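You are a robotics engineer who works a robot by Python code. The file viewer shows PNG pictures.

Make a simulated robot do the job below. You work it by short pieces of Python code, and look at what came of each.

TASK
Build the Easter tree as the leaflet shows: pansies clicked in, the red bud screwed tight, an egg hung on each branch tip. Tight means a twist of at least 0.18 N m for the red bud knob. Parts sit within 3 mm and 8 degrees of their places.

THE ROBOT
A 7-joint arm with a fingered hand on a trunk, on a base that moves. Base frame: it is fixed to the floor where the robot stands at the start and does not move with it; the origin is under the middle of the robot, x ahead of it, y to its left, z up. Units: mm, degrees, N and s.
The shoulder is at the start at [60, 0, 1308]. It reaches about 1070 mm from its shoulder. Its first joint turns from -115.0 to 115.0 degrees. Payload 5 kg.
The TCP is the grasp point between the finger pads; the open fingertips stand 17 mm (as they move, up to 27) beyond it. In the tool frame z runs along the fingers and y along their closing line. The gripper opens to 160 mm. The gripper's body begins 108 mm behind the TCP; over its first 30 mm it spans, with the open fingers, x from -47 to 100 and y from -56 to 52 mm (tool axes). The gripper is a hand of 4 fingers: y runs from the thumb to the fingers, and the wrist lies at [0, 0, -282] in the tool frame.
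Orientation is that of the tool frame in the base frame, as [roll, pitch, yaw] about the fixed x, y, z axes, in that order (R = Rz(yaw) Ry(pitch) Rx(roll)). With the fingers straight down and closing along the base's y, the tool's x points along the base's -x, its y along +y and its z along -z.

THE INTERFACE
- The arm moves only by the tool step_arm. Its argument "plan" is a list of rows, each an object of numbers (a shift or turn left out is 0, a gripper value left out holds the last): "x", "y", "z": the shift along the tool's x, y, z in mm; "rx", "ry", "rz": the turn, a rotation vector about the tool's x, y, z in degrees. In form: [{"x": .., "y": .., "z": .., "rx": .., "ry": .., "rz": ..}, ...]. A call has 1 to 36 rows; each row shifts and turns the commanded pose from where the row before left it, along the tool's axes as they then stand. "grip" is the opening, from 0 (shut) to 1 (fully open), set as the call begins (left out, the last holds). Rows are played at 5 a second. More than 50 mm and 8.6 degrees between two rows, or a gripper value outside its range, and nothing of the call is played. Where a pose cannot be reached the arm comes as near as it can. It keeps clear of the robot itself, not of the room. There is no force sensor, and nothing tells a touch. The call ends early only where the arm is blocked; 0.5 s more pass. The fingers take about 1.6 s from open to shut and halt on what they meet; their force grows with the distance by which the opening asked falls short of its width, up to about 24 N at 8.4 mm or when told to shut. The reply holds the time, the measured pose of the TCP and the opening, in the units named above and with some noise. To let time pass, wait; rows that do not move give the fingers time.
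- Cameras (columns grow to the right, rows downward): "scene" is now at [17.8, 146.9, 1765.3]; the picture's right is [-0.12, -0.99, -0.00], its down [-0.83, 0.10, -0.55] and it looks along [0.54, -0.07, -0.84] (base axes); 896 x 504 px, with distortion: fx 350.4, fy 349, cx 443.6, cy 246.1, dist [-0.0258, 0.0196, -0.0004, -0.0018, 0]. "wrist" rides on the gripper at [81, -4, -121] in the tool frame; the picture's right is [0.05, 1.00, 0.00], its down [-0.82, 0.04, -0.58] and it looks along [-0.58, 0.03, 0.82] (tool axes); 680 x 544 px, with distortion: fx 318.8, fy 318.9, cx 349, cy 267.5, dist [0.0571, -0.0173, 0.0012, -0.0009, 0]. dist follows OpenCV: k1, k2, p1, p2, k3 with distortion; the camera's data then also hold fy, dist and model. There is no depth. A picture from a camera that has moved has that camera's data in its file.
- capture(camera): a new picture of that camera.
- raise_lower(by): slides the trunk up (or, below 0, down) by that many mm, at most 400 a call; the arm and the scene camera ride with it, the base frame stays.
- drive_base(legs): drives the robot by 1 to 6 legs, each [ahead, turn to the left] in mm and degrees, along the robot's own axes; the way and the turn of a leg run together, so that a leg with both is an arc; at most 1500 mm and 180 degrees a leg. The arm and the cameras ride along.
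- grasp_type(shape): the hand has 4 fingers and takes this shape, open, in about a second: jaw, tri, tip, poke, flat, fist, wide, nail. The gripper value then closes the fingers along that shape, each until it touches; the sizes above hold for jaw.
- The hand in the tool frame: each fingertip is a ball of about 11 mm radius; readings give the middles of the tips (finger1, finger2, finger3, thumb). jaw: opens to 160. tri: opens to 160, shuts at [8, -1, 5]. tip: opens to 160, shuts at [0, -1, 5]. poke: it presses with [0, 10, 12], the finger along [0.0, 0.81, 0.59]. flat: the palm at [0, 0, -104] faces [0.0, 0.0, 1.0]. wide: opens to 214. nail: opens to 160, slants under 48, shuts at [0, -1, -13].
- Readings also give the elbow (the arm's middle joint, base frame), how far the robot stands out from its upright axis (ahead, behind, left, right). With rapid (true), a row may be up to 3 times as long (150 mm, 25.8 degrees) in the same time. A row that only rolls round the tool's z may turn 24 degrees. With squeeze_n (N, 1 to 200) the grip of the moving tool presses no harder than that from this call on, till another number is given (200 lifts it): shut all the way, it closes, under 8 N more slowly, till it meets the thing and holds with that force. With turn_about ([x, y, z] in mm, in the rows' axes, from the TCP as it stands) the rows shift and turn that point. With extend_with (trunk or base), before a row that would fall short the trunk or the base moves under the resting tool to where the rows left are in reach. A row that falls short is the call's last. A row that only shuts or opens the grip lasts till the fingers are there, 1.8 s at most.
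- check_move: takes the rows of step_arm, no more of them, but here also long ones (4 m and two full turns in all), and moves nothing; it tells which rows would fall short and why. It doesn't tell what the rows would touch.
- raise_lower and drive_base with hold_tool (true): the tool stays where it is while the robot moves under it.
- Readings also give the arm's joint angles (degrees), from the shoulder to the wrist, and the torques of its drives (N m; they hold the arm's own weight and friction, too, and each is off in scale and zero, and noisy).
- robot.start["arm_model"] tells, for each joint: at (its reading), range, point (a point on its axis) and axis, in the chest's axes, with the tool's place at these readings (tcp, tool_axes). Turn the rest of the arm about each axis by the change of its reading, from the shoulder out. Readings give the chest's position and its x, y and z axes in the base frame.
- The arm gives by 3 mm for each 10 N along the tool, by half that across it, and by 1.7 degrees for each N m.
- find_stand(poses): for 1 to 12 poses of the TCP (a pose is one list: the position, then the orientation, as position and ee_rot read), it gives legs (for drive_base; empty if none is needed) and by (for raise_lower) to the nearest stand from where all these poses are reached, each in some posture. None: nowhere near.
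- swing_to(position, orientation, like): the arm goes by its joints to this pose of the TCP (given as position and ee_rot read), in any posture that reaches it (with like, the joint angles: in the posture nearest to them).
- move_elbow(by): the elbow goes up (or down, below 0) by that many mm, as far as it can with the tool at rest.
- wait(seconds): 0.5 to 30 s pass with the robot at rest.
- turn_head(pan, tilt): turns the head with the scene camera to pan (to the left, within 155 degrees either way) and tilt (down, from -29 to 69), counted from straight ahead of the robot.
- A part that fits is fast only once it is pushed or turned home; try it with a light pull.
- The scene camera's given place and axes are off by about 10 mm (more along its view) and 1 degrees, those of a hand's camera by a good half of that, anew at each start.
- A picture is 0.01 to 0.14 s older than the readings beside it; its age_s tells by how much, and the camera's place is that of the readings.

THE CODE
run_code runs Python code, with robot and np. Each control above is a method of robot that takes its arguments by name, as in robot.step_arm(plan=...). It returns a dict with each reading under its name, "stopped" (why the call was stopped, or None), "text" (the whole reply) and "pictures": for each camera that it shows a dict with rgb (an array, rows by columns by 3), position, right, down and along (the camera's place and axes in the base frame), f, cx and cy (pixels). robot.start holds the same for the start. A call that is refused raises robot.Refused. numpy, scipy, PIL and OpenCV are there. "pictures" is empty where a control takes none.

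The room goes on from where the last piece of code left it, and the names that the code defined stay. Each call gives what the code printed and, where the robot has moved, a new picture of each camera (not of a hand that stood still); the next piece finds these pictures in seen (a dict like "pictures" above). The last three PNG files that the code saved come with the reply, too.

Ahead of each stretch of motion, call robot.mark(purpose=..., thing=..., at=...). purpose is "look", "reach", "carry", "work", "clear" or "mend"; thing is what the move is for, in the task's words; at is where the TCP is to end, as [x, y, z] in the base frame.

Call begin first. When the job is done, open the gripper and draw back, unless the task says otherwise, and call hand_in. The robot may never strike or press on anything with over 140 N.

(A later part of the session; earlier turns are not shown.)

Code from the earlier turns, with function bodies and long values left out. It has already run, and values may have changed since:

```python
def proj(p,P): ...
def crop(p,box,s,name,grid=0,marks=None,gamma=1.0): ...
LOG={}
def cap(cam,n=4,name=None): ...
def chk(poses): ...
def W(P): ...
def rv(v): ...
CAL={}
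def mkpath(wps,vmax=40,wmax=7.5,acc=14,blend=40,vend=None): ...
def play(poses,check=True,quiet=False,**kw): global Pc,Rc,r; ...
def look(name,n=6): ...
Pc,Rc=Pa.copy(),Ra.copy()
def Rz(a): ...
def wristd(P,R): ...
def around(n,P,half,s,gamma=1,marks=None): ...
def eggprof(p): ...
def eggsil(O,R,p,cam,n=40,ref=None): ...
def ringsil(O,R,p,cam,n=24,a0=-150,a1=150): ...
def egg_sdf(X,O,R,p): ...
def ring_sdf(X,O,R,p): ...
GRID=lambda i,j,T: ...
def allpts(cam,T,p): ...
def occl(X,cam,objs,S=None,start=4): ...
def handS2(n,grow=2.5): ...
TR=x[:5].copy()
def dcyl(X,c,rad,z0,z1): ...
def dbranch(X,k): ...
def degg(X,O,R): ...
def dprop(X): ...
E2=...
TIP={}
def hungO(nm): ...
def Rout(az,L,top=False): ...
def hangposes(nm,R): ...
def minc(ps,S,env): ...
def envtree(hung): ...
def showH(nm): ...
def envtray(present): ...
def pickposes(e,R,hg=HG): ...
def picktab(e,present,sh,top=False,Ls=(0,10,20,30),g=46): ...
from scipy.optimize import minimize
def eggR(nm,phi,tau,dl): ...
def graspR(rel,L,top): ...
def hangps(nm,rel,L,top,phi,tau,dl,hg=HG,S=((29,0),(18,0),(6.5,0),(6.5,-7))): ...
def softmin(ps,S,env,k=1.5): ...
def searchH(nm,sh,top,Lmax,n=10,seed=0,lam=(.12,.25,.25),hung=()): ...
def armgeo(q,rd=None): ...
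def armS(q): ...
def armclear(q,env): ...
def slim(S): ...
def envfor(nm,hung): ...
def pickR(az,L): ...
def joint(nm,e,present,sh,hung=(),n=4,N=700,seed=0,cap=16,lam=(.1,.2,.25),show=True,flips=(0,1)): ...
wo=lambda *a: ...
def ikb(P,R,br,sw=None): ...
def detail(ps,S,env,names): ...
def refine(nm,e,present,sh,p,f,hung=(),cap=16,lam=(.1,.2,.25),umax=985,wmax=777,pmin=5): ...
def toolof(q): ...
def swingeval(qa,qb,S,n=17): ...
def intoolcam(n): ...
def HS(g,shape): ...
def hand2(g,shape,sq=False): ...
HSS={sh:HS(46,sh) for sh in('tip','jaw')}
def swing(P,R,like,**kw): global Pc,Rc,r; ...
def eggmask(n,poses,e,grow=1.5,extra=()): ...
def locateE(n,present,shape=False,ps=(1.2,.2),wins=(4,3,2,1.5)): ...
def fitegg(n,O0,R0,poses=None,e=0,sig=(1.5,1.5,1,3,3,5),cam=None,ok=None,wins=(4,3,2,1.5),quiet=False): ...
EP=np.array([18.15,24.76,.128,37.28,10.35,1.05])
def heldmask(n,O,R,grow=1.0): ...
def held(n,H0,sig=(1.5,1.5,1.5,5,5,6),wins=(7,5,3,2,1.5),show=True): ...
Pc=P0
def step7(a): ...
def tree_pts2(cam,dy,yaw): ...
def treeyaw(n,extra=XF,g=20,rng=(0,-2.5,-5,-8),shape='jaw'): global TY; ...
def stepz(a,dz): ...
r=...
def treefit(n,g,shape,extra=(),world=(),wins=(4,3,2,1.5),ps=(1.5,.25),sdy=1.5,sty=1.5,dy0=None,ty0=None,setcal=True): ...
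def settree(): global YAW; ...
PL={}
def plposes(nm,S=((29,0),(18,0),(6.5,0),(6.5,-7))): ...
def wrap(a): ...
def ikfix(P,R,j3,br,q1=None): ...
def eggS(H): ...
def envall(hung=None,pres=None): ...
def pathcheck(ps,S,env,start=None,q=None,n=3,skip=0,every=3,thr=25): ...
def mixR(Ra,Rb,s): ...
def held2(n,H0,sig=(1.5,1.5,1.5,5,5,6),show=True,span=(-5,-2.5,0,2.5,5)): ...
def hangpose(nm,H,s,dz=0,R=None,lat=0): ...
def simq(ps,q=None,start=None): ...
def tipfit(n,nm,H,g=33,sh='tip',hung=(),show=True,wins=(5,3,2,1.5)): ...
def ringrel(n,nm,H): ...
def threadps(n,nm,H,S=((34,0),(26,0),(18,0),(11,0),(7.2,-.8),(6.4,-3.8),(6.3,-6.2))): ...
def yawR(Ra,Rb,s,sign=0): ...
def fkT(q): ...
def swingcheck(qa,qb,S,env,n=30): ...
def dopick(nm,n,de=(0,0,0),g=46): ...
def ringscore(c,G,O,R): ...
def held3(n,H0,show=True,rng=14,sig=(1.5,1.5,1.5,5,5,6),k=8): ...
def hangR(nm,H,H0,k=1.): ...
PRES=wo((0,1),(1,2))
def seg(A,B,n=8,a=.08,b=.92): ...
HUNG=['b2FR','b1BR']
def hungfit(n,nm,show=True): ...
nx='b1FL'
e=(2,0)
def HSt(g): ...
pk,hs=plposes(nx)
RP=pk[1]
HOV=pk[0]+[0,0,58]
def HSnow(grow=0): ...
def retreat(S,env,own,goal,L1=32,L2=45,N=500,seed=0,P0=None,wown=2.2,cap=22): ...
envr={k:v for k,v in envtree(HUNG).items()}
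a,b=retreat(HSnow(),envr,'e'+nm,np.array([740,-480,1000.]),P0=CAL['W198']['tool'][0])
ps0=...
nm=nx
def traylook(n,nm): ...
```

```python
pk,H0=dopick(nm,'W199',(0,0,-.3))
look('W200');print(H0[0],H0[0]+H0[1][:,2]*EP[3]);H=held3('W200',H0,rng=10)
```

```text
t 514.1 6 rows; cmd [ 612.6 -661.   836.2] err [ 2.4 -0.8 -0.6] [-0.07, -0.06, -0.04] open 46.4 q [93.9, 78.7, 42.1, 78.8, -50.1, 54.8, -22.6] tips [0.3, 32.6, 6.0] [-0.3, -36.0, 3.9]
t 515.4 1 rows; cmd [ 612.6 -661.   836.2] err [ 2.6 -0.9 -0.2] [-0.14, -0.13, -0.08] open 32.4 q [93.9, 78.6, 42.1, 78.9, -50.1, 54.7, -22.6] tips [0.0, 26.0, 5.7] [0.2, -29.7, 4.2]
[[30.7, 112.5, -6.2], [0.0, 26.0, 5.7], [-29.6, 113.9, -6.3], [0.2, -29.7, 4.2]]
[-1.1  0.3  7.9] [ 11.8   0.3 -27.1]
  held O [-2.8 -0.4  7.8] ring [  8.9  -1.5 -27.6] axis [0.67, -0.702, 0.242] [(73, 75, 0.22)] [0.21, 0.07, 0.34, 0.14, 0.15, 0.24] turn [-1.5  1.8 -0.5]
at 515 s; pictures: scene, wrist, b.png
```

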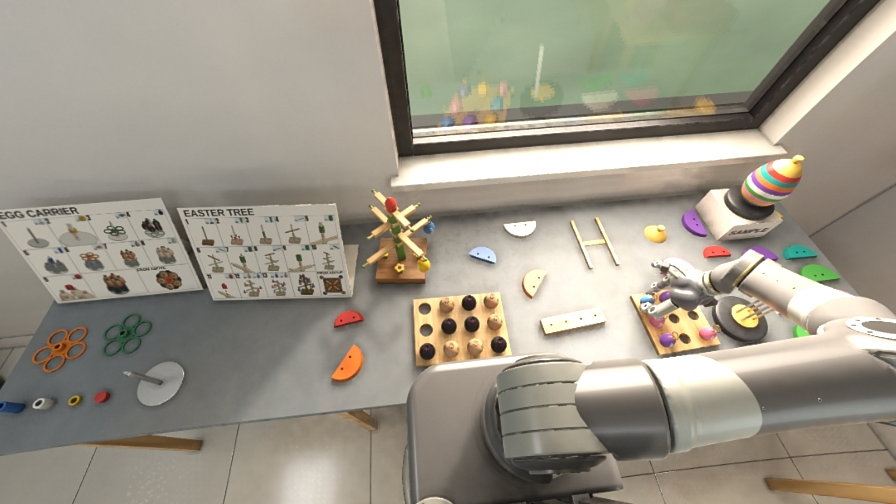

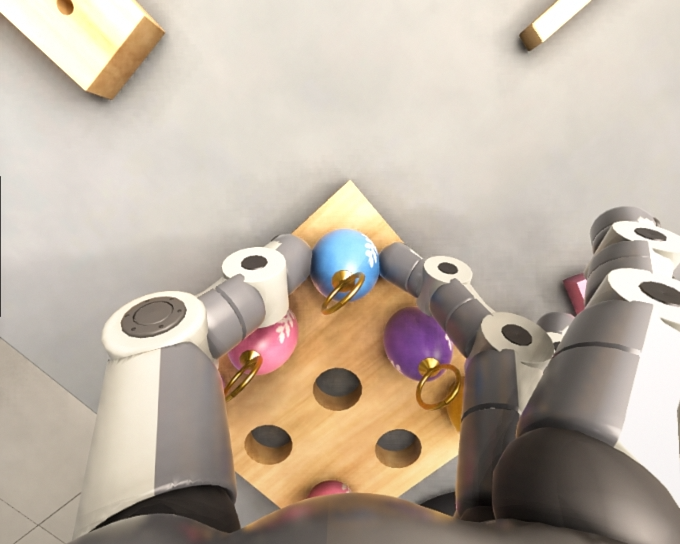

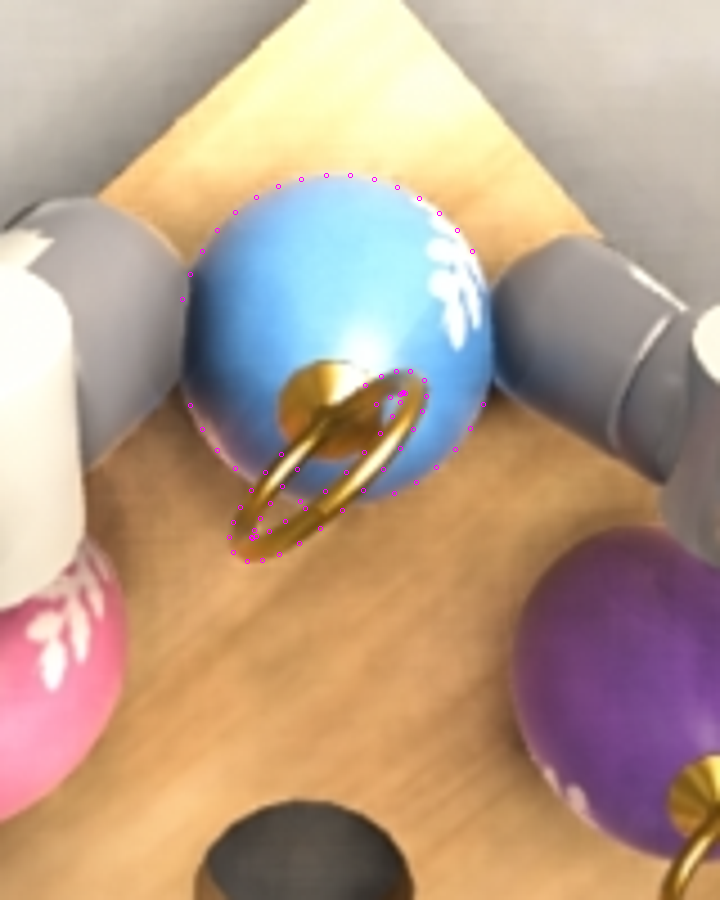

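```python
t=TIP[nm];d=t['d'];lat=np.cross([0,0,1],d);RP=pk[1];envp=envfor(nm,HUNG);PRES=wo((0,1),(1,2),(2,0));B=np.array([d,lat,[0,0,1]])
for k in(0,1):
    RH=hangR(nm,H,H0,k);hp=[hangpose(nm,H,s,dz,RH) for s,dz in((34,0),(18,0),(6.5,0),(6.5,-6))]
    print(k,detail(hp,HSt(33),envp,0)[:4],'axis',np.round(B@RH@H[1][:,1],2).tolist(),'up',np.round(B@RH@H[1][:,2],2).tolist())
RH=hangR(nm,H,H0,0);PRE=hangpose(nm,H,34,0,RH)[0];print(PRE,lat)
SE=np.vstack([HSt(33),eggS(H)])
ps1=mkpath([(Pc+[0,0,90],RP,40),((630,-330,975),yawR(RP,RH,.38,1),120),((630,30,975),yawR(RP,RH,.85,1),90),(PRE+lat*55+d*4+[0,0,25],RH,35),(PRE,RH)],vmax=45,wmax=8.4,vend=7)
q=pathcheck(ps1,SE,envall(),skip=1,every=3,thr=40);print(chk(ps1[::2]+[hangpose(nm,H,6.5,0,RH),hangpose(nm,H,6.5,-7,RH)]))
```

```text
0 [(7.7, 'b1', 'pose2', [0, -37, -12, 16]), (12.3, 'b3', 'pose3', [25, -42, -119, 14]), (15.5, 'leaf', 'pose0', [0, -62, -52, 20])] axis [-0.99, -0.01, 0.16] up [0.15, 0.22, 0.96]
1 [(8.1, 'b1', 'pose2', [0, -37, -12, 16]), (10.6, 'b3', 'pose3', [25, -42, -119, 14]), (17.1, 'leaf', 'pose0', [0, -62, -52, 20])] axis [-0.99, -0.01, 0.16] up [0.15, 0.26, 0.95]
[756.5 163.3 901. ] [-0.8 -0.6  0. ]
34 rows; near: {'table': (18.7, 1), 'tray': (5.8, 1), 'flat': (24.5, 1), 'g10': (9.5, 1), 'g21': (10.2, 1), 'g22': (20.2, 1), 'b3': (22.0, 29), 'b1': (-15.7, 30), 'leaf': (15.5, 33)}
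    (0, [94, 78, 42, 79, -50, 55, -23], 652)
    (3, [98, 67, 46, 91, -50, 56, -24], 605)
    (6, [99, 59, 49, 112, -57, 42, -25], 505)
    (9, [94, 49, 49, 129, -68, 29, -20], 409)
    (12, [76, 37, 42, 142, -91, 15, 2], 330)
    (15, [63, 36, 46, 149, -115, 25, 14], 287)
    (18, [43, 37, 48, 150, -114, 37, 5], 280)
    (21, [22, 40, 49, 146, -108, 47, -11], 305)
    (24, [4, 44, 48, 137, -102, 57, -33], 359)
    (27, [-10, 53, 43, 120, -98, 65, -65], 459)
    (30, [-17, 61, 39, 103, -95, 69, -88], 548)
    (33, [-19, 65, 38, 96, -95, 70, -92], 580)
would fall short: row 9, 10, 11, 12, 13 (row 9: joint 4 at its end (1 is at the shoulder); short by 59.0 mm and 16.0 degrees; another posture of the arm reaches the last pose; with extend_with the robot looks for a place from which the rows are in reach)
at 515 s; pictures: scene, wrist
```

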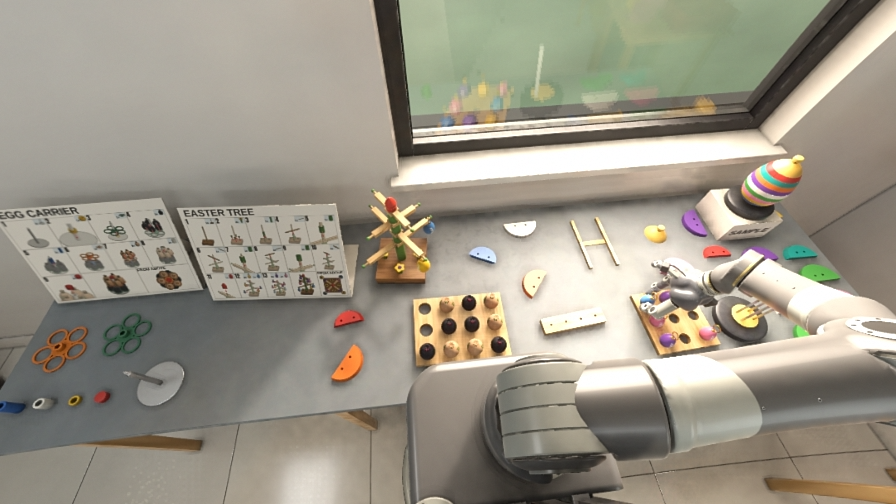

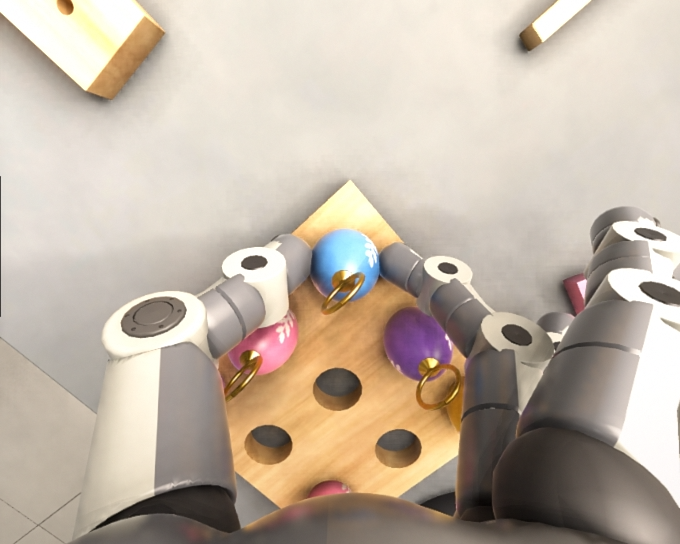

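```python
def opthang(nm,H,R0,Sc,So,env,s0=32,cap=15,lam=(.1,.2,.2),extra=None):
    t=TIP[nm];d=t['d'];lat=np.cross([0,0,1],d);B=np.array([d,lat,[0,0,1]])
    def parts(x):
        R=rv(x@B)@R0;return R,[hangpose(nm,H,s,dz,R) for s,dz in((s0,0),(22,0),(14,0),(6.5,0),(6.5,-6))]
    def cost(x):
        R,hp=parts(x);c=min(minc(hp,Sc,env)[0],minc(hp[-1:],So,env)[0]);ax=B@R@H[1][:,1];up=B@R@H[1][:,2];a=np.degrees(np.abs([up[1],ax[2],ax[1]]))
        return -min(c,cap)+a@lam+max(0,a[0]-28)+max(0,a[1]-14)+max(0,a[2]-12)+(extra(hp) if extra else 0)
    x=np.zeros(3)
    for it in range(2): x=minimize(cost,x,method='Nelder-Mead',options=dict(maxfev=200,initial_simplex=x+np.vstack([np.zeros(3),np.eye(3)*5]))).x
    R,hp=parts(x);print('turn',np.round(x,1),detail(hp,Sc,env,0)[:4],'open',detail(hp[-1:],So,env,0)[:2],'axis',np.round(B@R@H[1][:,1],2).tolist(),'up',np.round(B@R@H[1][:,2],2).tolist(),'w',round(wristd(*hp[0])));return R
RH=opthang(nm,H,RH,HSt(32),HSt(48),envp)
def retreatR(S,env,own,goal,P0,R,**kw):
    global Rc
    keep=Rc;Rc=R
    try: return retreat(S,env,own,goal,P0=P0,**kw)
    finally: Rc=keep
PRE=hangpose(nm,H,32,0,RH)[0];SE=np.vstack([HSt(32),eggS(H)])
a,b=retreatR(SE,envp,'b1',np.array([640,60,970.]),PRE,RH,L1=30,L2=50,wown=1.6)
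```

```text
turn [-1.2 -1.6 10.2] [(11.2, 'b1', 'pose3', [0, -37, -12, 16]), (11.2, 'b3', 'pose4', [25, -42, -119, 14]), (11.2, 'leaf', 'pose0', [0, -62, -52, 20])] open [(11.2, 'b3', 'pose0', [25, -42, -119, 14]), (16.6, 'b1', 'pose0', [0, -45, -17, 17])] axis [-0.97, -0.19, 0.13] up [0.08, 0.26, 0.96] w 555
retreat [-22.  12.  16.] [-66.  16.  40.] {'leaf': 13.8, 'b1': 9.7}
at 515 s; pictures: none, as the robot has not moved
```

```python
Ml=Rz(-4.9)@rv([0,-60.2,0]);ln=lambda a,b,n=30:np.linspace(np.array(a,float),np.array(b,float),n)
E_=np.vstack([ln((0,0,1),(305,0,1)),ln((0,0,1),(0,250,1)),ln((305,0,1),(305,250,1))])@Ml.T+[730,211,802]
for n,f_ in(('W187','a.png'),('W191','b.png')):
    c=CAL[n];k=((E_-c['position'])@c['along'])>100;crop(c,(0,0,680,544),1.6,f_,marks=proj(c,E_[k]))
def upr(R,k):
    z=-R[:,2];ax=np.cross([0,0,1],z);v=ax/max(np.linalg.norm(ax),1e-9)*np.degrees(np.arccos(np.clip(z[2],-1,1)));return rv(-v*k)@R
ps1=mkpath([(Pc+[0,0,90],RP,40),((670,-330,965),upr(yawR(RP,RH,.36,1),.9),120),((640,10,965),upr(yawR(RP,RH,.8,1),.8),90),(PRE+b,yawR(RP,RH,.99,1),30),(PRE+a,RH,15),(PRE,RH)],vmax=45,wmax=8.5,vend=7)
q=pathcheck(ps1,SE,envall(),skip=1,every=3,thr=40);print(chk(ps1[::2]+[hangpose(nm,H,6.5,0,RH),hangpose(nm,H,6.5,-7,RH)]))
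```

```text
35 rows; near: {'table': (18.6, 1), 'tray': (5.7, 1), 'flat': (24.4, 1), 'g10': (9.3, 1), 'g21': (10.2, 1), 'g22': (20.2, 1), 'b2': (29.5, 18), 'eb2FR': (39.4, 18), 'b3': (35.9, 34), 'b1': (8.8, 32), 'leaf': (11.2, 34)}
    (0, [94, 78, 42, 79, -50, 55, -23], 652)
    (3, [96, 67, 46, 90, -50, 58, -24], 610)
    (6, [93, 60, 48, 107, -58, 49, -25], 529)
    (9, [84, 52, 48, 120, -67, 43, -23], 456)
    (12, [72, 47, 49, 130, -77, 39, -19], 401)
    (15, [60, 45, 51, 136, -86, 39, -21], 364)
    (18, [48, 45, 53, 139, -92, 42, -27], 346)
    (21, [35, 47, 55, 139, -94, 45, -38], 349)
    (24, [19, 50, 55, 133, -95, 52, -52], 382)
    (27, [-3, 55, 50, 121, -98, 62, -70], 455)
    (30, [-17, 60, 43, 107, -101, 69, -89], 529)
    (33, [-15, 64, 40, 102, -102, 66, -94], 554)
    (34, [-15, 64, 40, 102, -102, 66, -94], 555)
every row is in reach
at 515 s; pictures: scene, wrist, a.png, b.png
```

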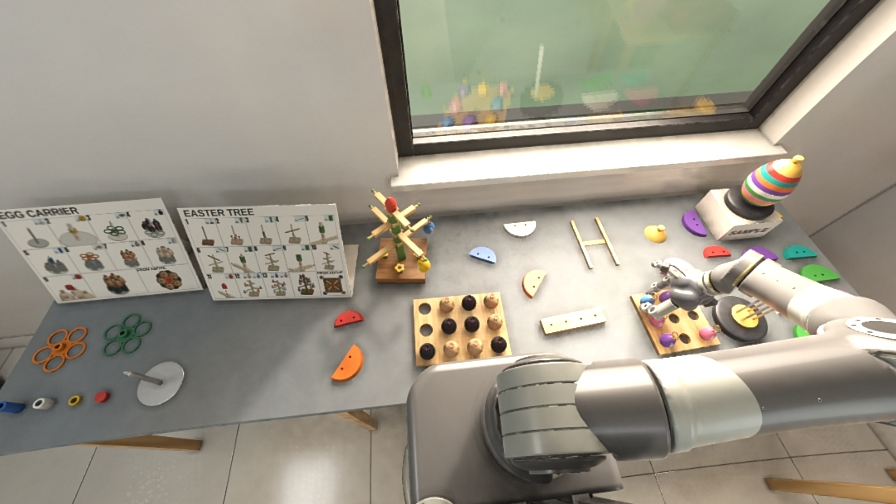

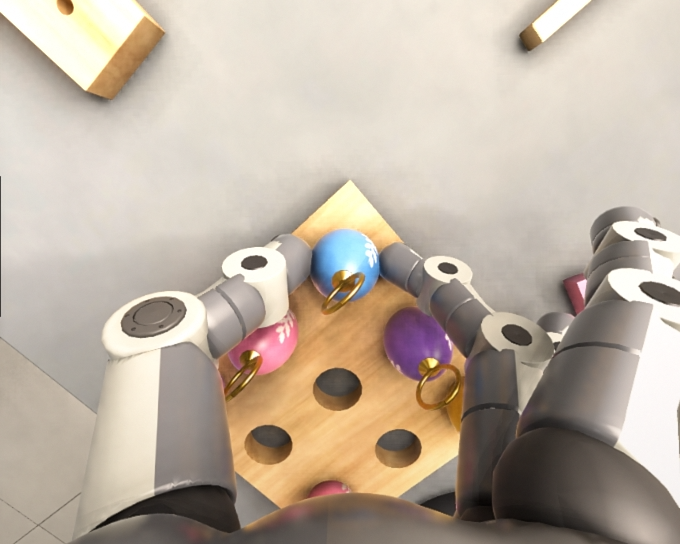

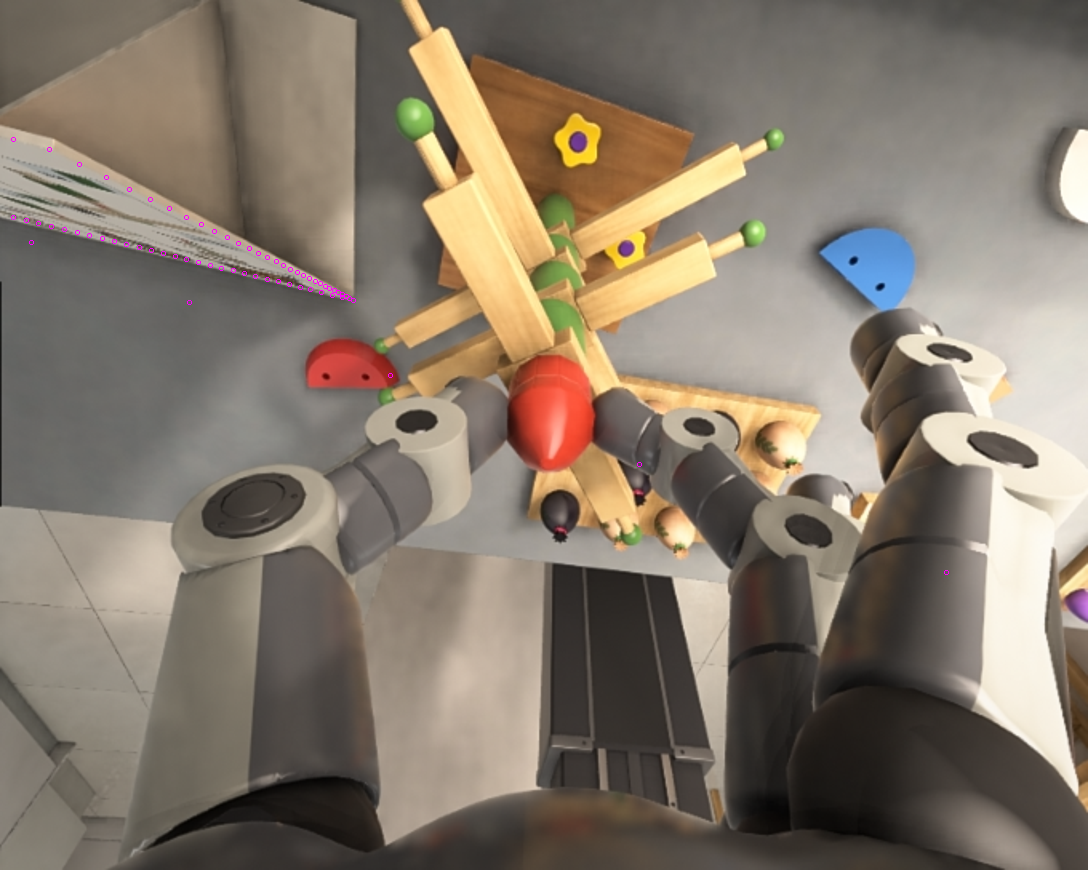

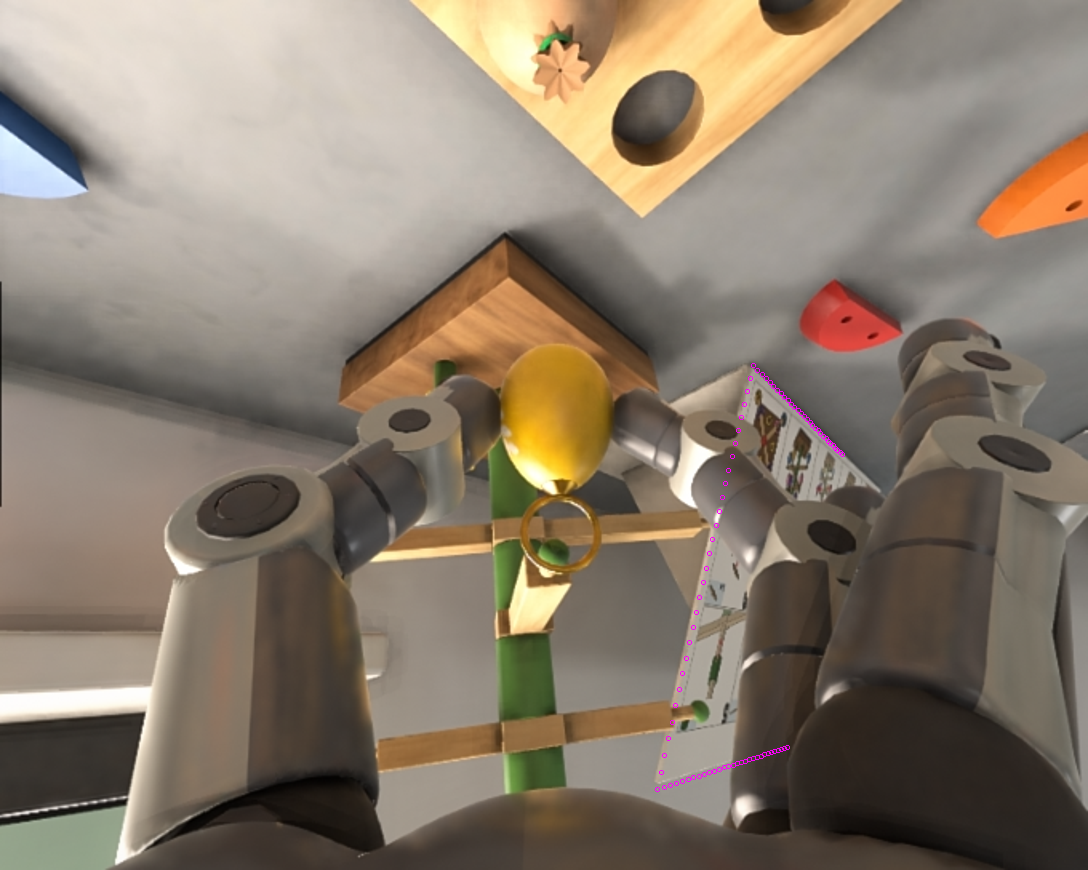

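```python
ps1=mkpath([(Pc+[0,0,90],RP,40),((665,-330,962),upr(yawR(RP,RH,.36,1),1),120),((630,10,962),upr(yawR(RP,RH,.8,1),1),90),(PRE+b,yawR(RP,RH,.99,1),30),(PRE+a,RH,15),(PRE,RH)],vmax=45,wmax=8.5,vend=6)
q=pathcheck(ps1,SE,envall(),skip=1,every=9,thr=40);assert len(ps1)<=36
robot.mark(purpose='carry',thing='blue egg',at=W(hangpose(nm,H,6.5,-6,RH)[0]))
play(ps1)
look('W201');H=held3('W201',H,rng=4,k=3);x=tipfit('W201',nm,H,hung=HUNG)
```

```text
35 rows; near: {'table': (19.1, 1), 'tray': (6.2, 1), 'flat': (24.9, 1), 'g10': (9.4, 1), 'g21': (10.4, 1), 'g22': (20.4, 1), 'b2': (36.0, 17), 'b1': (9.0, 32), 'leaf': (11.2, 34), 'b3': (35.9, 34)}
    (0, [94, 78, 42, 79, -50, 55, -23], 652)
    (9, [82, 52, 48, 121, -68, 43, -22], 454)
    (18, [48, 47, 54, 139, -90, 43, -32], 347)
    (27, [-5, 56, 50, 118, -97, 64, -74], 469)
    (34, [-15, 64, 41, 102, -102, 66, -94], 555)
t 522.8 35 rows; cmd [757.5 164.  901. ] err [1.1 0.5 0.7] [0.0, -0.22, -0.18] open 32.4 q [-15.1, 64.1, 40.2, 101.4, -102.0, 66.2, -93.4] tips [0.0, 26.0, 5.7] [0.2, -29.7, 4.2]
  held O [-3.  -0.8  7.8] ring [  8.6  -1.2 -27.7] axis [0.675, -0.702, 0.226] [(71, 73, 0.31)] [0.22, 0.08, 0.33, 0.15, 0.15, 0.25] turn [1.  0.2 0.4]
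W201 [-1.62, 1.04, 1.02, -0.17, -0.15, -0.0, -2.13] branch [-3.12, -3.88, -4.78, -6.38] [(87, 184, 0.35)] tool-cmd [-1.   1.2  1.5]
  ring (s,lat,dz) [34.2  0.2  1.4] axis [-1.  -0.2  0.2] egg up [0.1 0.3 0.9]
at 523 s; pictures: scene, wrist, b.png, a.png
```

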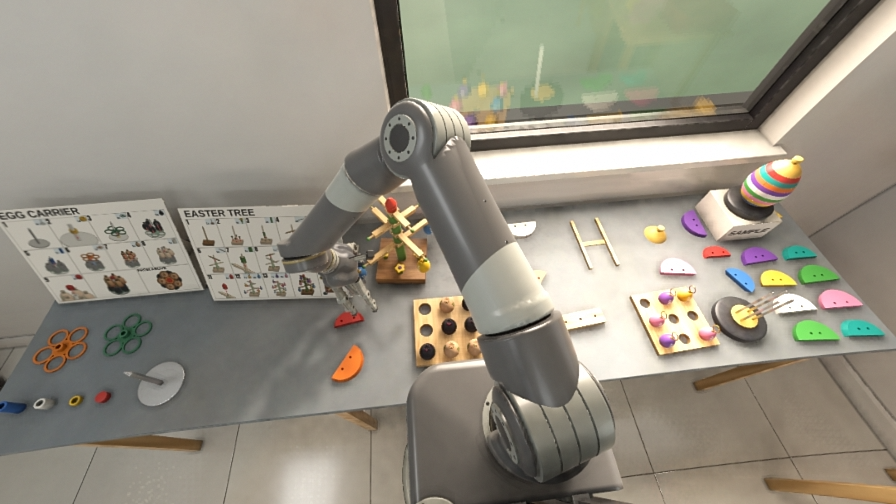

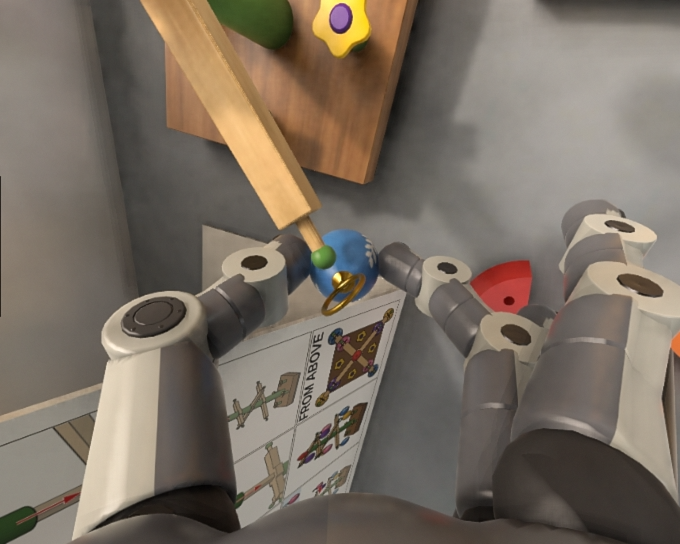

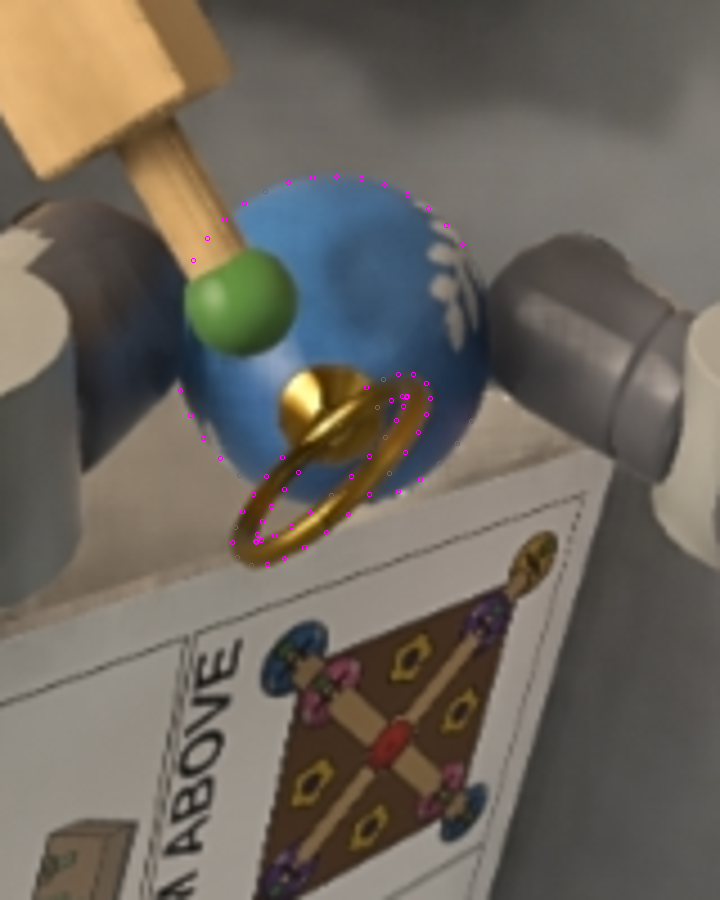

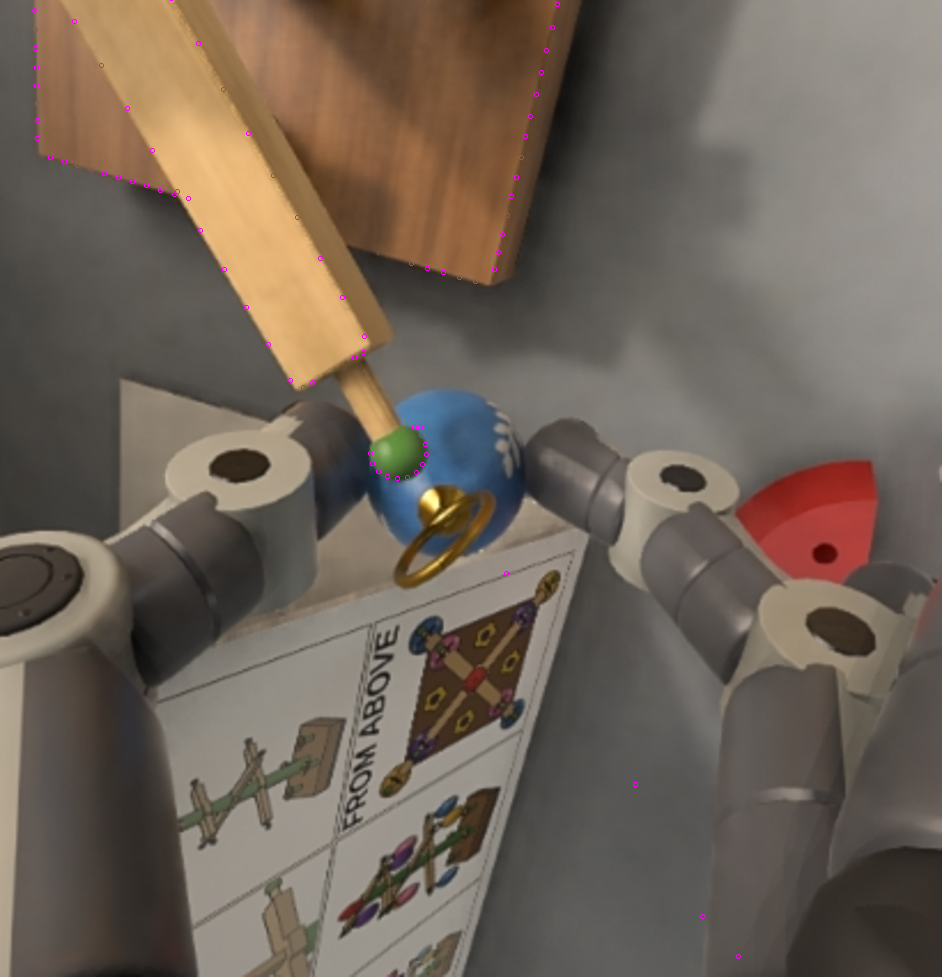

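```python
SS=((29,0),(23,0),(17,0),(11,0),(7.3,-.7),(6.5,-3.4),(6.4,-5.5))
ps2=threadps('W201',nm,H,SS);play(ps2)
look('W202');H2=held3('W202',H,rng=4,k=3);x=tipfit('W202',nm,H2,hung=HUNG)
```

```text
t 524.5 7 rows; cmd [774.5 142.  894.1] err [0.9 0.3 0.8] [0.0, -0.22, -0.18] open 32.4 q [-12.3, 64.3, 39.7, 102.0, -103.3, 64.7, -94.1] tips [0.0, 26.0, 5.7] [0.2, -29.7, 4.2]
  held O [-2.7 -1.   6.9] ring [  8.8  -1.9 -28.5] axis [0.68, -0.693, 0.24] [(65, 76, 0.33)] [0.23, 0.09, 0.34, 0.16, 0.15, 0.25] turn [-1.2  0.   0.4]
W202 [-1.79, 1.49, 1.0, -0.11, -0.2, -0.01, -2.03] branch [-2.93, -3.68, -4.68, -6.28] [(94, 184, 0.34)] tool-cmd [-1.8  1.1  1.7]
  ring (s,lat,dz) [ 6.6  0.3 -4.3] axis [-1.  -0.2  0.1] egg up [0.1 0.3 1. ]
at 524 s; pictures: scene, wrist, b.png, a.png
```

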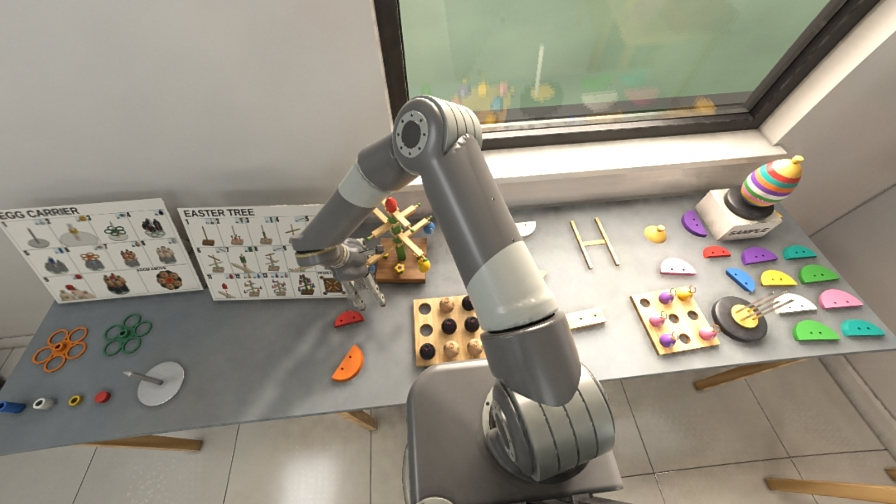

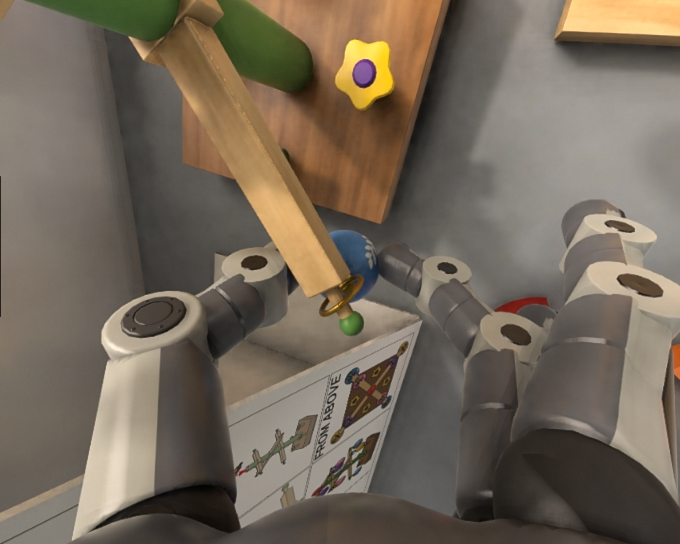

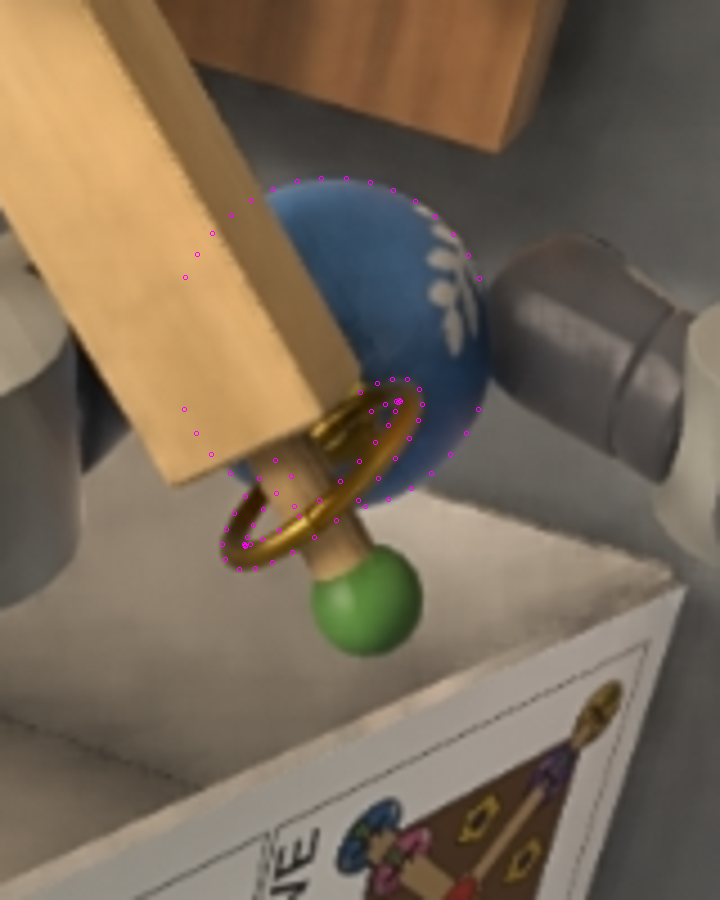

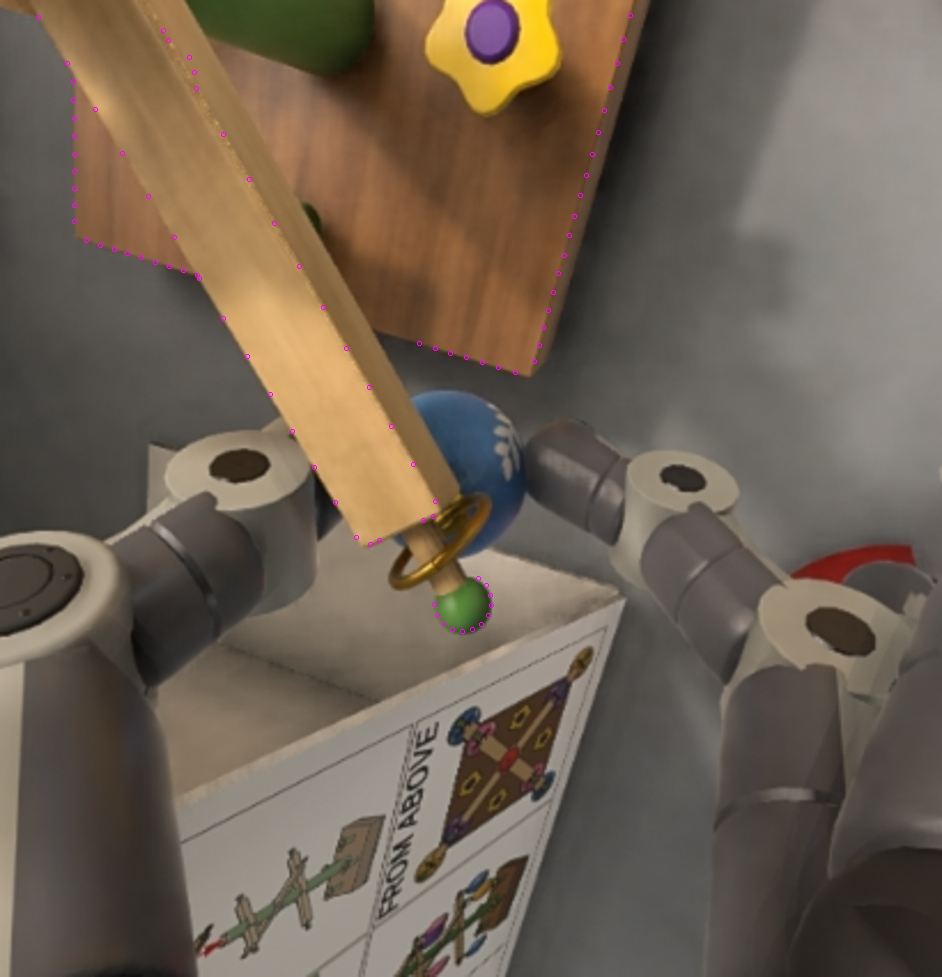

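```python
Pt=CAL['W202']['tool'][0];print(detail([(Pt,Rc)],HS(58,'tip'),envp,0), 'egg will sit at',np.round(Rc.T@(hungO(nm)[0]-Pt),1))
robot.mark(purpose='clear',thing='blue egg',at=W(Pc))
play([(Pc+[0,0,-.4],Rc),(Pc+[0,0,-.4],Rc)],grip=58/160,check=False)
look('W203');HUNG=['b2FR','b1BR','b1FL']
x=tipfit('W203',nm,None,g=58,hung=HUNG,show=False);hungfit('W203',nm)
```

```text
[(10.7, 'b3', 'pose0', [25, -42, -119, 14]), (18.8, 'b1', 'pose0', [0, -49, -17, 17]), (24.7, 'leaf', 'pose0', [0, -65, -52, 20])] egg will sit at [-0.5  9.7  8.4]
t 526.3 2 rows; cmd [774.5 142.  893.7] err [-0.8  0.6 -1.3] [0.0, -0.22, -0.18] open 57.7 q [-12.3, 64.4, 39.6, 101.9, -103.4, 64.7, -94.1] tips [0.3, 38.7, 6.3] [0.8, -41.8, 4.4]
W203 [-1.16, 1.24, 1.37, -0.08, -0.22, -0.01, -2.03] branch [-2.89, -3.68, -4.68, -6.28] [(95, 186, 0.37)] tool-cmd [-1.5  1.2  1. ]
  held O [-0.9  9.8  5.7] ring [  8.2  -0.2 -29.1] axis [-0.791, 0.502, -0.351] [(72, 80, 0.37)] [0.21, 0.08, 0.32, 0.15, 0.18, 0.26] turn [ 1.4 -0.1  2.6]
  hung ring [8.03, 1.15, -5.6] up [0.01, 0.04, 1.0] axis [1.0, -0.04, -0.01]
at 526 s; pictures: scene, wrist, b.png
```

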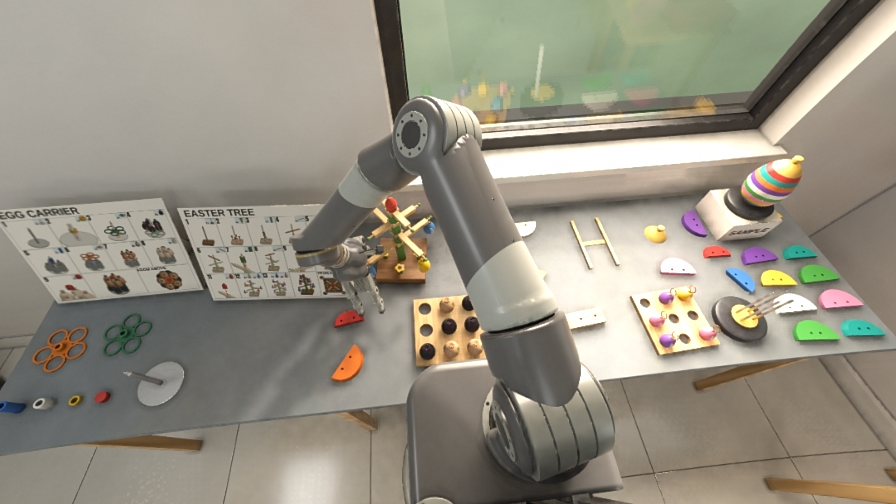

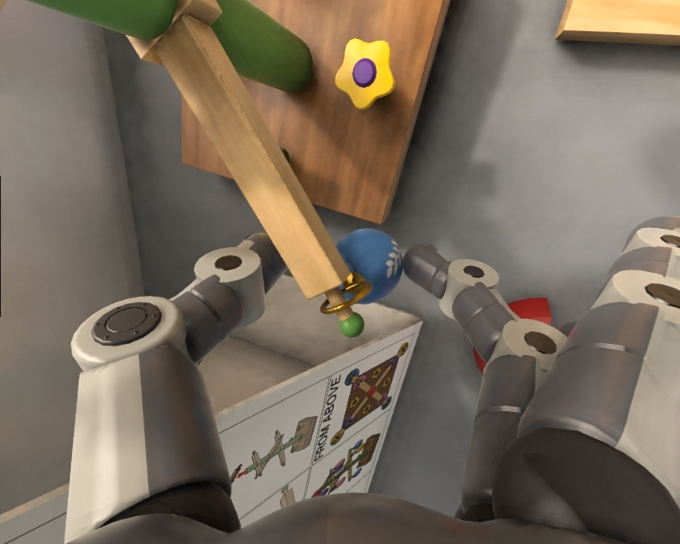

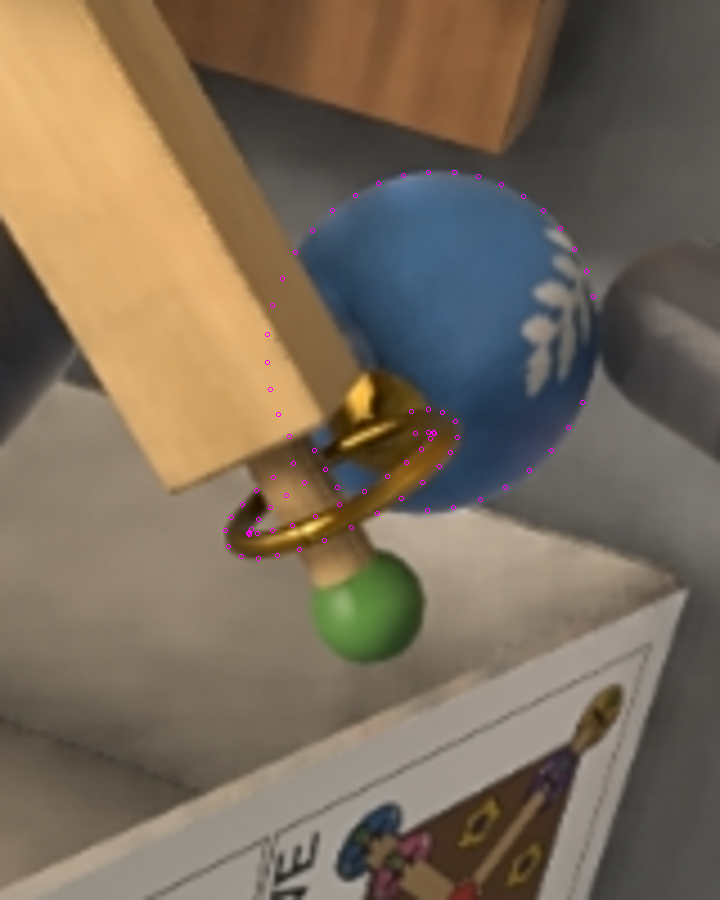

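```python
envr=envtree(HUNG);envr['table']=E2['table'];Pt=CAL['W203']['tool'][0];S=HSnow()
sh0=Rc[:,1]*5-Rc[:,0]*4-Rc[:,2]*3
a,b=retreat(S,envr,'e'+nm,np.array([640,120,980.]),P0=Pt+sh0,L1=36,L2=45,N=700,wown=2.0)
nx='b2BL';e=(2,2);GP=np.array([0,.7,5.])
PL[nx]=(e,'jaw',refine(nx,e,PRES,'jaw',PL[nx][2],1,hung=HUNG),1)
pk,hs=plposes(nx);RP=pk[1];HOV=pk[0]+[0,0,58]
MID=np.array([625,95,985.]);RM=upr(yawR(Rc,RP,.1),.6)
ps0=mkpath([(Pc+sh0,Rc,4),(Pc+sh0+a,Rc,14),(Pc+sh0+b,Rc,20),(MID,RM)],vmax=40,wmax=8,acc=10)
q=pathcheck(ps0,S,envall(),every=3,thr=40);q=pathcheck(ps0,S,envall(),every=30,thr=40,skip=3);print(detail([(MID,RM)],HS(160,'jaw'),envall(),0),chk(ps0))
```

```text
retreat [-11.  16.  30.] [-37.  25.  66.] {'leaf': 17.0, 'b1': 17.0, 'b3': 21.9, 'eb1FL': 8.5}
b2BL (2, 2) jaw [277.5, 9.6, -11.7, -5.2, 0.0, 7.0] w 764 [770, 759, 749, 750] wrist [ 968.  218. 1218.]
  pick [(5.0, 'tray', 'pose0', [30, 24, 6, 11]), (16.1, 'g21', 'pose0', [-30, 24, 6, 11]), (17.9, 'table', 'pose0', [30, 34, 6, 11]), (24.2, 'disc', 'pose0', [30, 50, -12, 14])]
  hang [(10.5, 'b4', 'pose3', [-34, 25, -119, 14]), (10.5, 'leaf', 'pose3', [-15, -42, -137, 14]), (10.5, 'wall', 'pose0', [89, 1, -133, 12]), (15.6, 'b2', 'pose0', [-30, 24, 6, 11])]
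11 rows; near: {'pansy': (35.0, 0), 'leaf': (17.4, 2), 'b1': (16.4, 3), 'b3': (10.5, 0), 'eb1FL': (-0.7, 0)}
    (0, [-12, 65, 40, 102, -103, 65, -94], 553)
    (3, [-14, 59, 44, 105, -99, 69, -95], 537)
    (6, [-1, 52, 52, 121, -94, 62, -92], 450)
    (9, [6, 50, 57, 129, -92, 57, -91], 407)
    (10, [7, 50, 57, 129, -92, 57, -91], 404)
11 rows; near: {'leaf': (22.9, 3), 'b1': (16.4, 3), 'b3': (31.1, 5), 'eb1FL': (15.0, 3)}
    (0, [-12, 65, 40, 102, -103, 65, -94], 553)
    (10, [7, 50, 57, 129, -92, 57, -91], 404)
[] every row is in reach
at 526 s; pictures: scene, wrist
```

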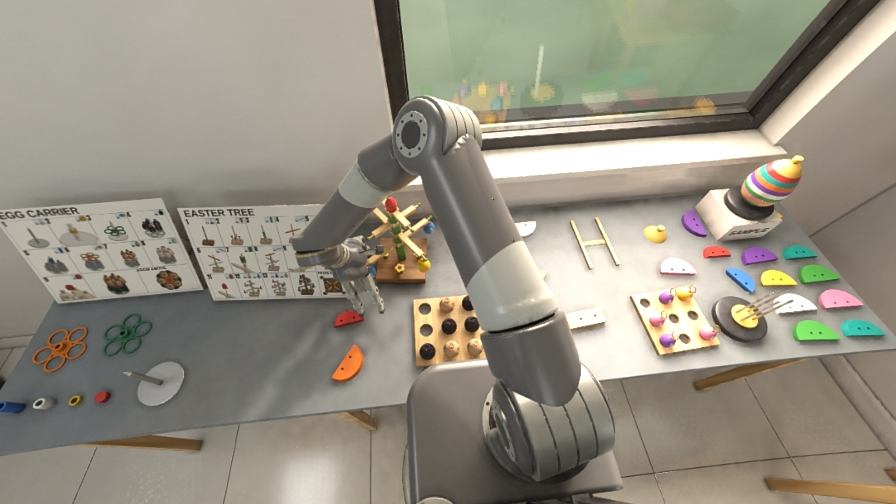

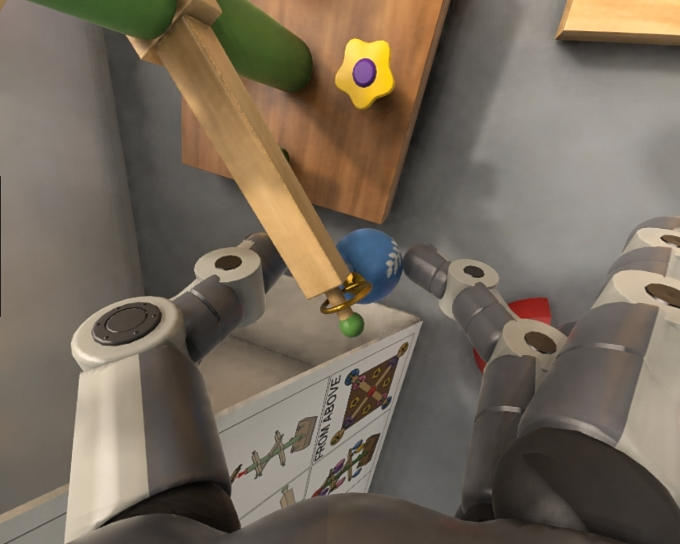

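```python
class At:
    def __init__(s,P,R): s.v=(np.array(P,float),R)
    def __enter__(s):
        global Pc,Rc;s.k=(Pc,Rc);Pc,Rc=s.v
    def __exit__(s,*a):
        global Pc,Rc;Pc,Rc=s.k
q0_=simq(ps0)[-1]
with At(MID,RM):
    psA=mkpath([((635,-120,965),upr(yawR(RM,RP,.3),1),90),((670,-480,965),upr(yawR(RM,RP,.7),.5),100),(HOV+[0,30,40],RP,35),(HOV,RP)],vmax=45,wmax=8.3)
    qA=pathcheck(psA,HS(120,'jaw'),envall(),q=q0_,thr=40)
Hn=(RP.T@(GRID(*e,TR)-pk[0]),RP.T@Rz(TR[3]));RHn=hs[0][1];PRE=hangpose(nx,Hn,30,0,RHn)[0];print(PRE,np.round(RHn,2))
SEn=np.vstack([HS(32,'jaw'),eggS(Hn)]);env=envall(HUNG,wo((0,1),(1,2),(2,0),(2,2)))
for h in(0,20,40,60,90,120,150,180,210):
    best=max(((minc([(PRE+[dx,dy,h],RHn)],SEn,{k:env[k] for k in('wall','leaf','b4','b3','b2','trunk','sill')}),dx,dy) for dx in range(-60,11,5) for dy in range(-60,21,5)),key=lambda a:min(a[0][0],30)-.02*np.hypot(a[1],a[2]));print(h,best,round(wristd(PRE+[best[1],best[2],h],RHn)))
```

```text
24 rows; near: {'b2': (12.7, 4), 'eb2FR': (20.0, 3), 'g22': (24.3, 22), 'g21': (34.0, 23), 'g02': (35.3, 23)}
    (0, [8, 49, 57, 130, -92, 56, -91], 400)
    (3, [25, 46, 56, 138, -92, 47, -100], 352)
    (6, [47, 44, 52, 141, -88, 39, -124], 337)
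    (9, [66, 45, 49, 135, -80, 39, -155], 371)
    (12, [79, 50, 49, 122, -73, 45, -186], 445)
    (15, [86, 58, 48, 104, -68, 56, -214], 541)
    (18, [86, 68, 45, 79, -66, 71, -241], 651)
    (21, [81, 80, 42, 51, -66, 84, -262], 738)
    (23, [79, 83, 41, 44, -66, 86, -266], 752)
[948.5 127.4 952.2] [[ 0.7  0.7 -0.1]
 [ 0.6 -0.7 -0.3]
 [-0.3  0.2 -0.9]]
0 ((np.float64(8.933048648622389), 'wall'), 0, 0) 772
20 ((np.float64(3.933048648622389), 'wall'), 5, 15) 782
40 ((np.float64(2.3148354518225673), 'b2'), 5, 20) 783
60 ((np.float64(9.503624444497369), 'b2'), -5, -55) 737
90 ((np.float64(19.318498329875197), 'leaf'), -15, -25) 742
120 ((np.float64(15.224217008990458), 'b4'), -10, -10) 754
150 ((np.float64(25.62034316890101), 'b4'), -20, 20) 762
180 ((np.float64(30.92468167823675), 'b4'), -25, 5) 753
210 ((np.float64(33.93304864862239), 'wall'), -25, 0) 755
at 526 s; pictures: none, as the robot has not moved
```

```python
p_alt=refine(nx,e,PRES,'jaw',[97.5,9.6,-11.7,-5.2,0,7],0,hung=HUNG)
p_alt2=refine(nx,e,PRES,'jaw',[90,5,-10,-9,0,5],0,hung=HUNG)
```

```text
b2BL (2, 2) jaw [97.4, 9.6, -11.6, -5.2, 0.1, 7.0] w 675 [770, 759, 749, 750] wrist [ 968.  218. 1218.]
  pick [(5.0, 'g21', 'pose0', [30, 24, 6, 11]), (5.0, 'tray', 'pose0', [30, 34, 6, 11]), (17.9, 'table', 'pose0', [30, 34, 6, 11])]
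  hang [(10.5, 'b4', 'pose3', [-34, 25, -119, 14]), (10.5, 'leaf', 'pose3', [-15, -42, -137, 14]), (10.5, 'wall', 'pose0', [89, 1, -133, 12]), (15.6, 'b2', 'pose0', [-30, 24, 6, 11])]
b2BL (2, 2) jaw [96.9, 5.2, -12.4, -11.1, 0.4, 4.7] w 696 [774, 763, 753, 754] wrist [ 971.  220. 1214.]
  pick [(5.0, 'g21', 'pose0', [30, 24, 6, 11]), (5.0, 'tray', 'pose0', [30, 34, 6, 11]), (17.9, 'table', 'pose0', [30, 34, 6, 11]), (23.2, 'flat', 'pose0', [-30, 38, 2, 12])]
  hang [(10.3, 'b4', 'pose3', [-59, 0, -127, 8]), (10.3, 'leaf', 'pose3', [-15, -42, -137, 14]), (10.3, 'wall', 'pose0', [89, 1, -133, 12]), (16.5, 'b2', 'pose0', [-30, 24, 6, 11])]
at 526 s; pictures: none, as the robot has not moved
```

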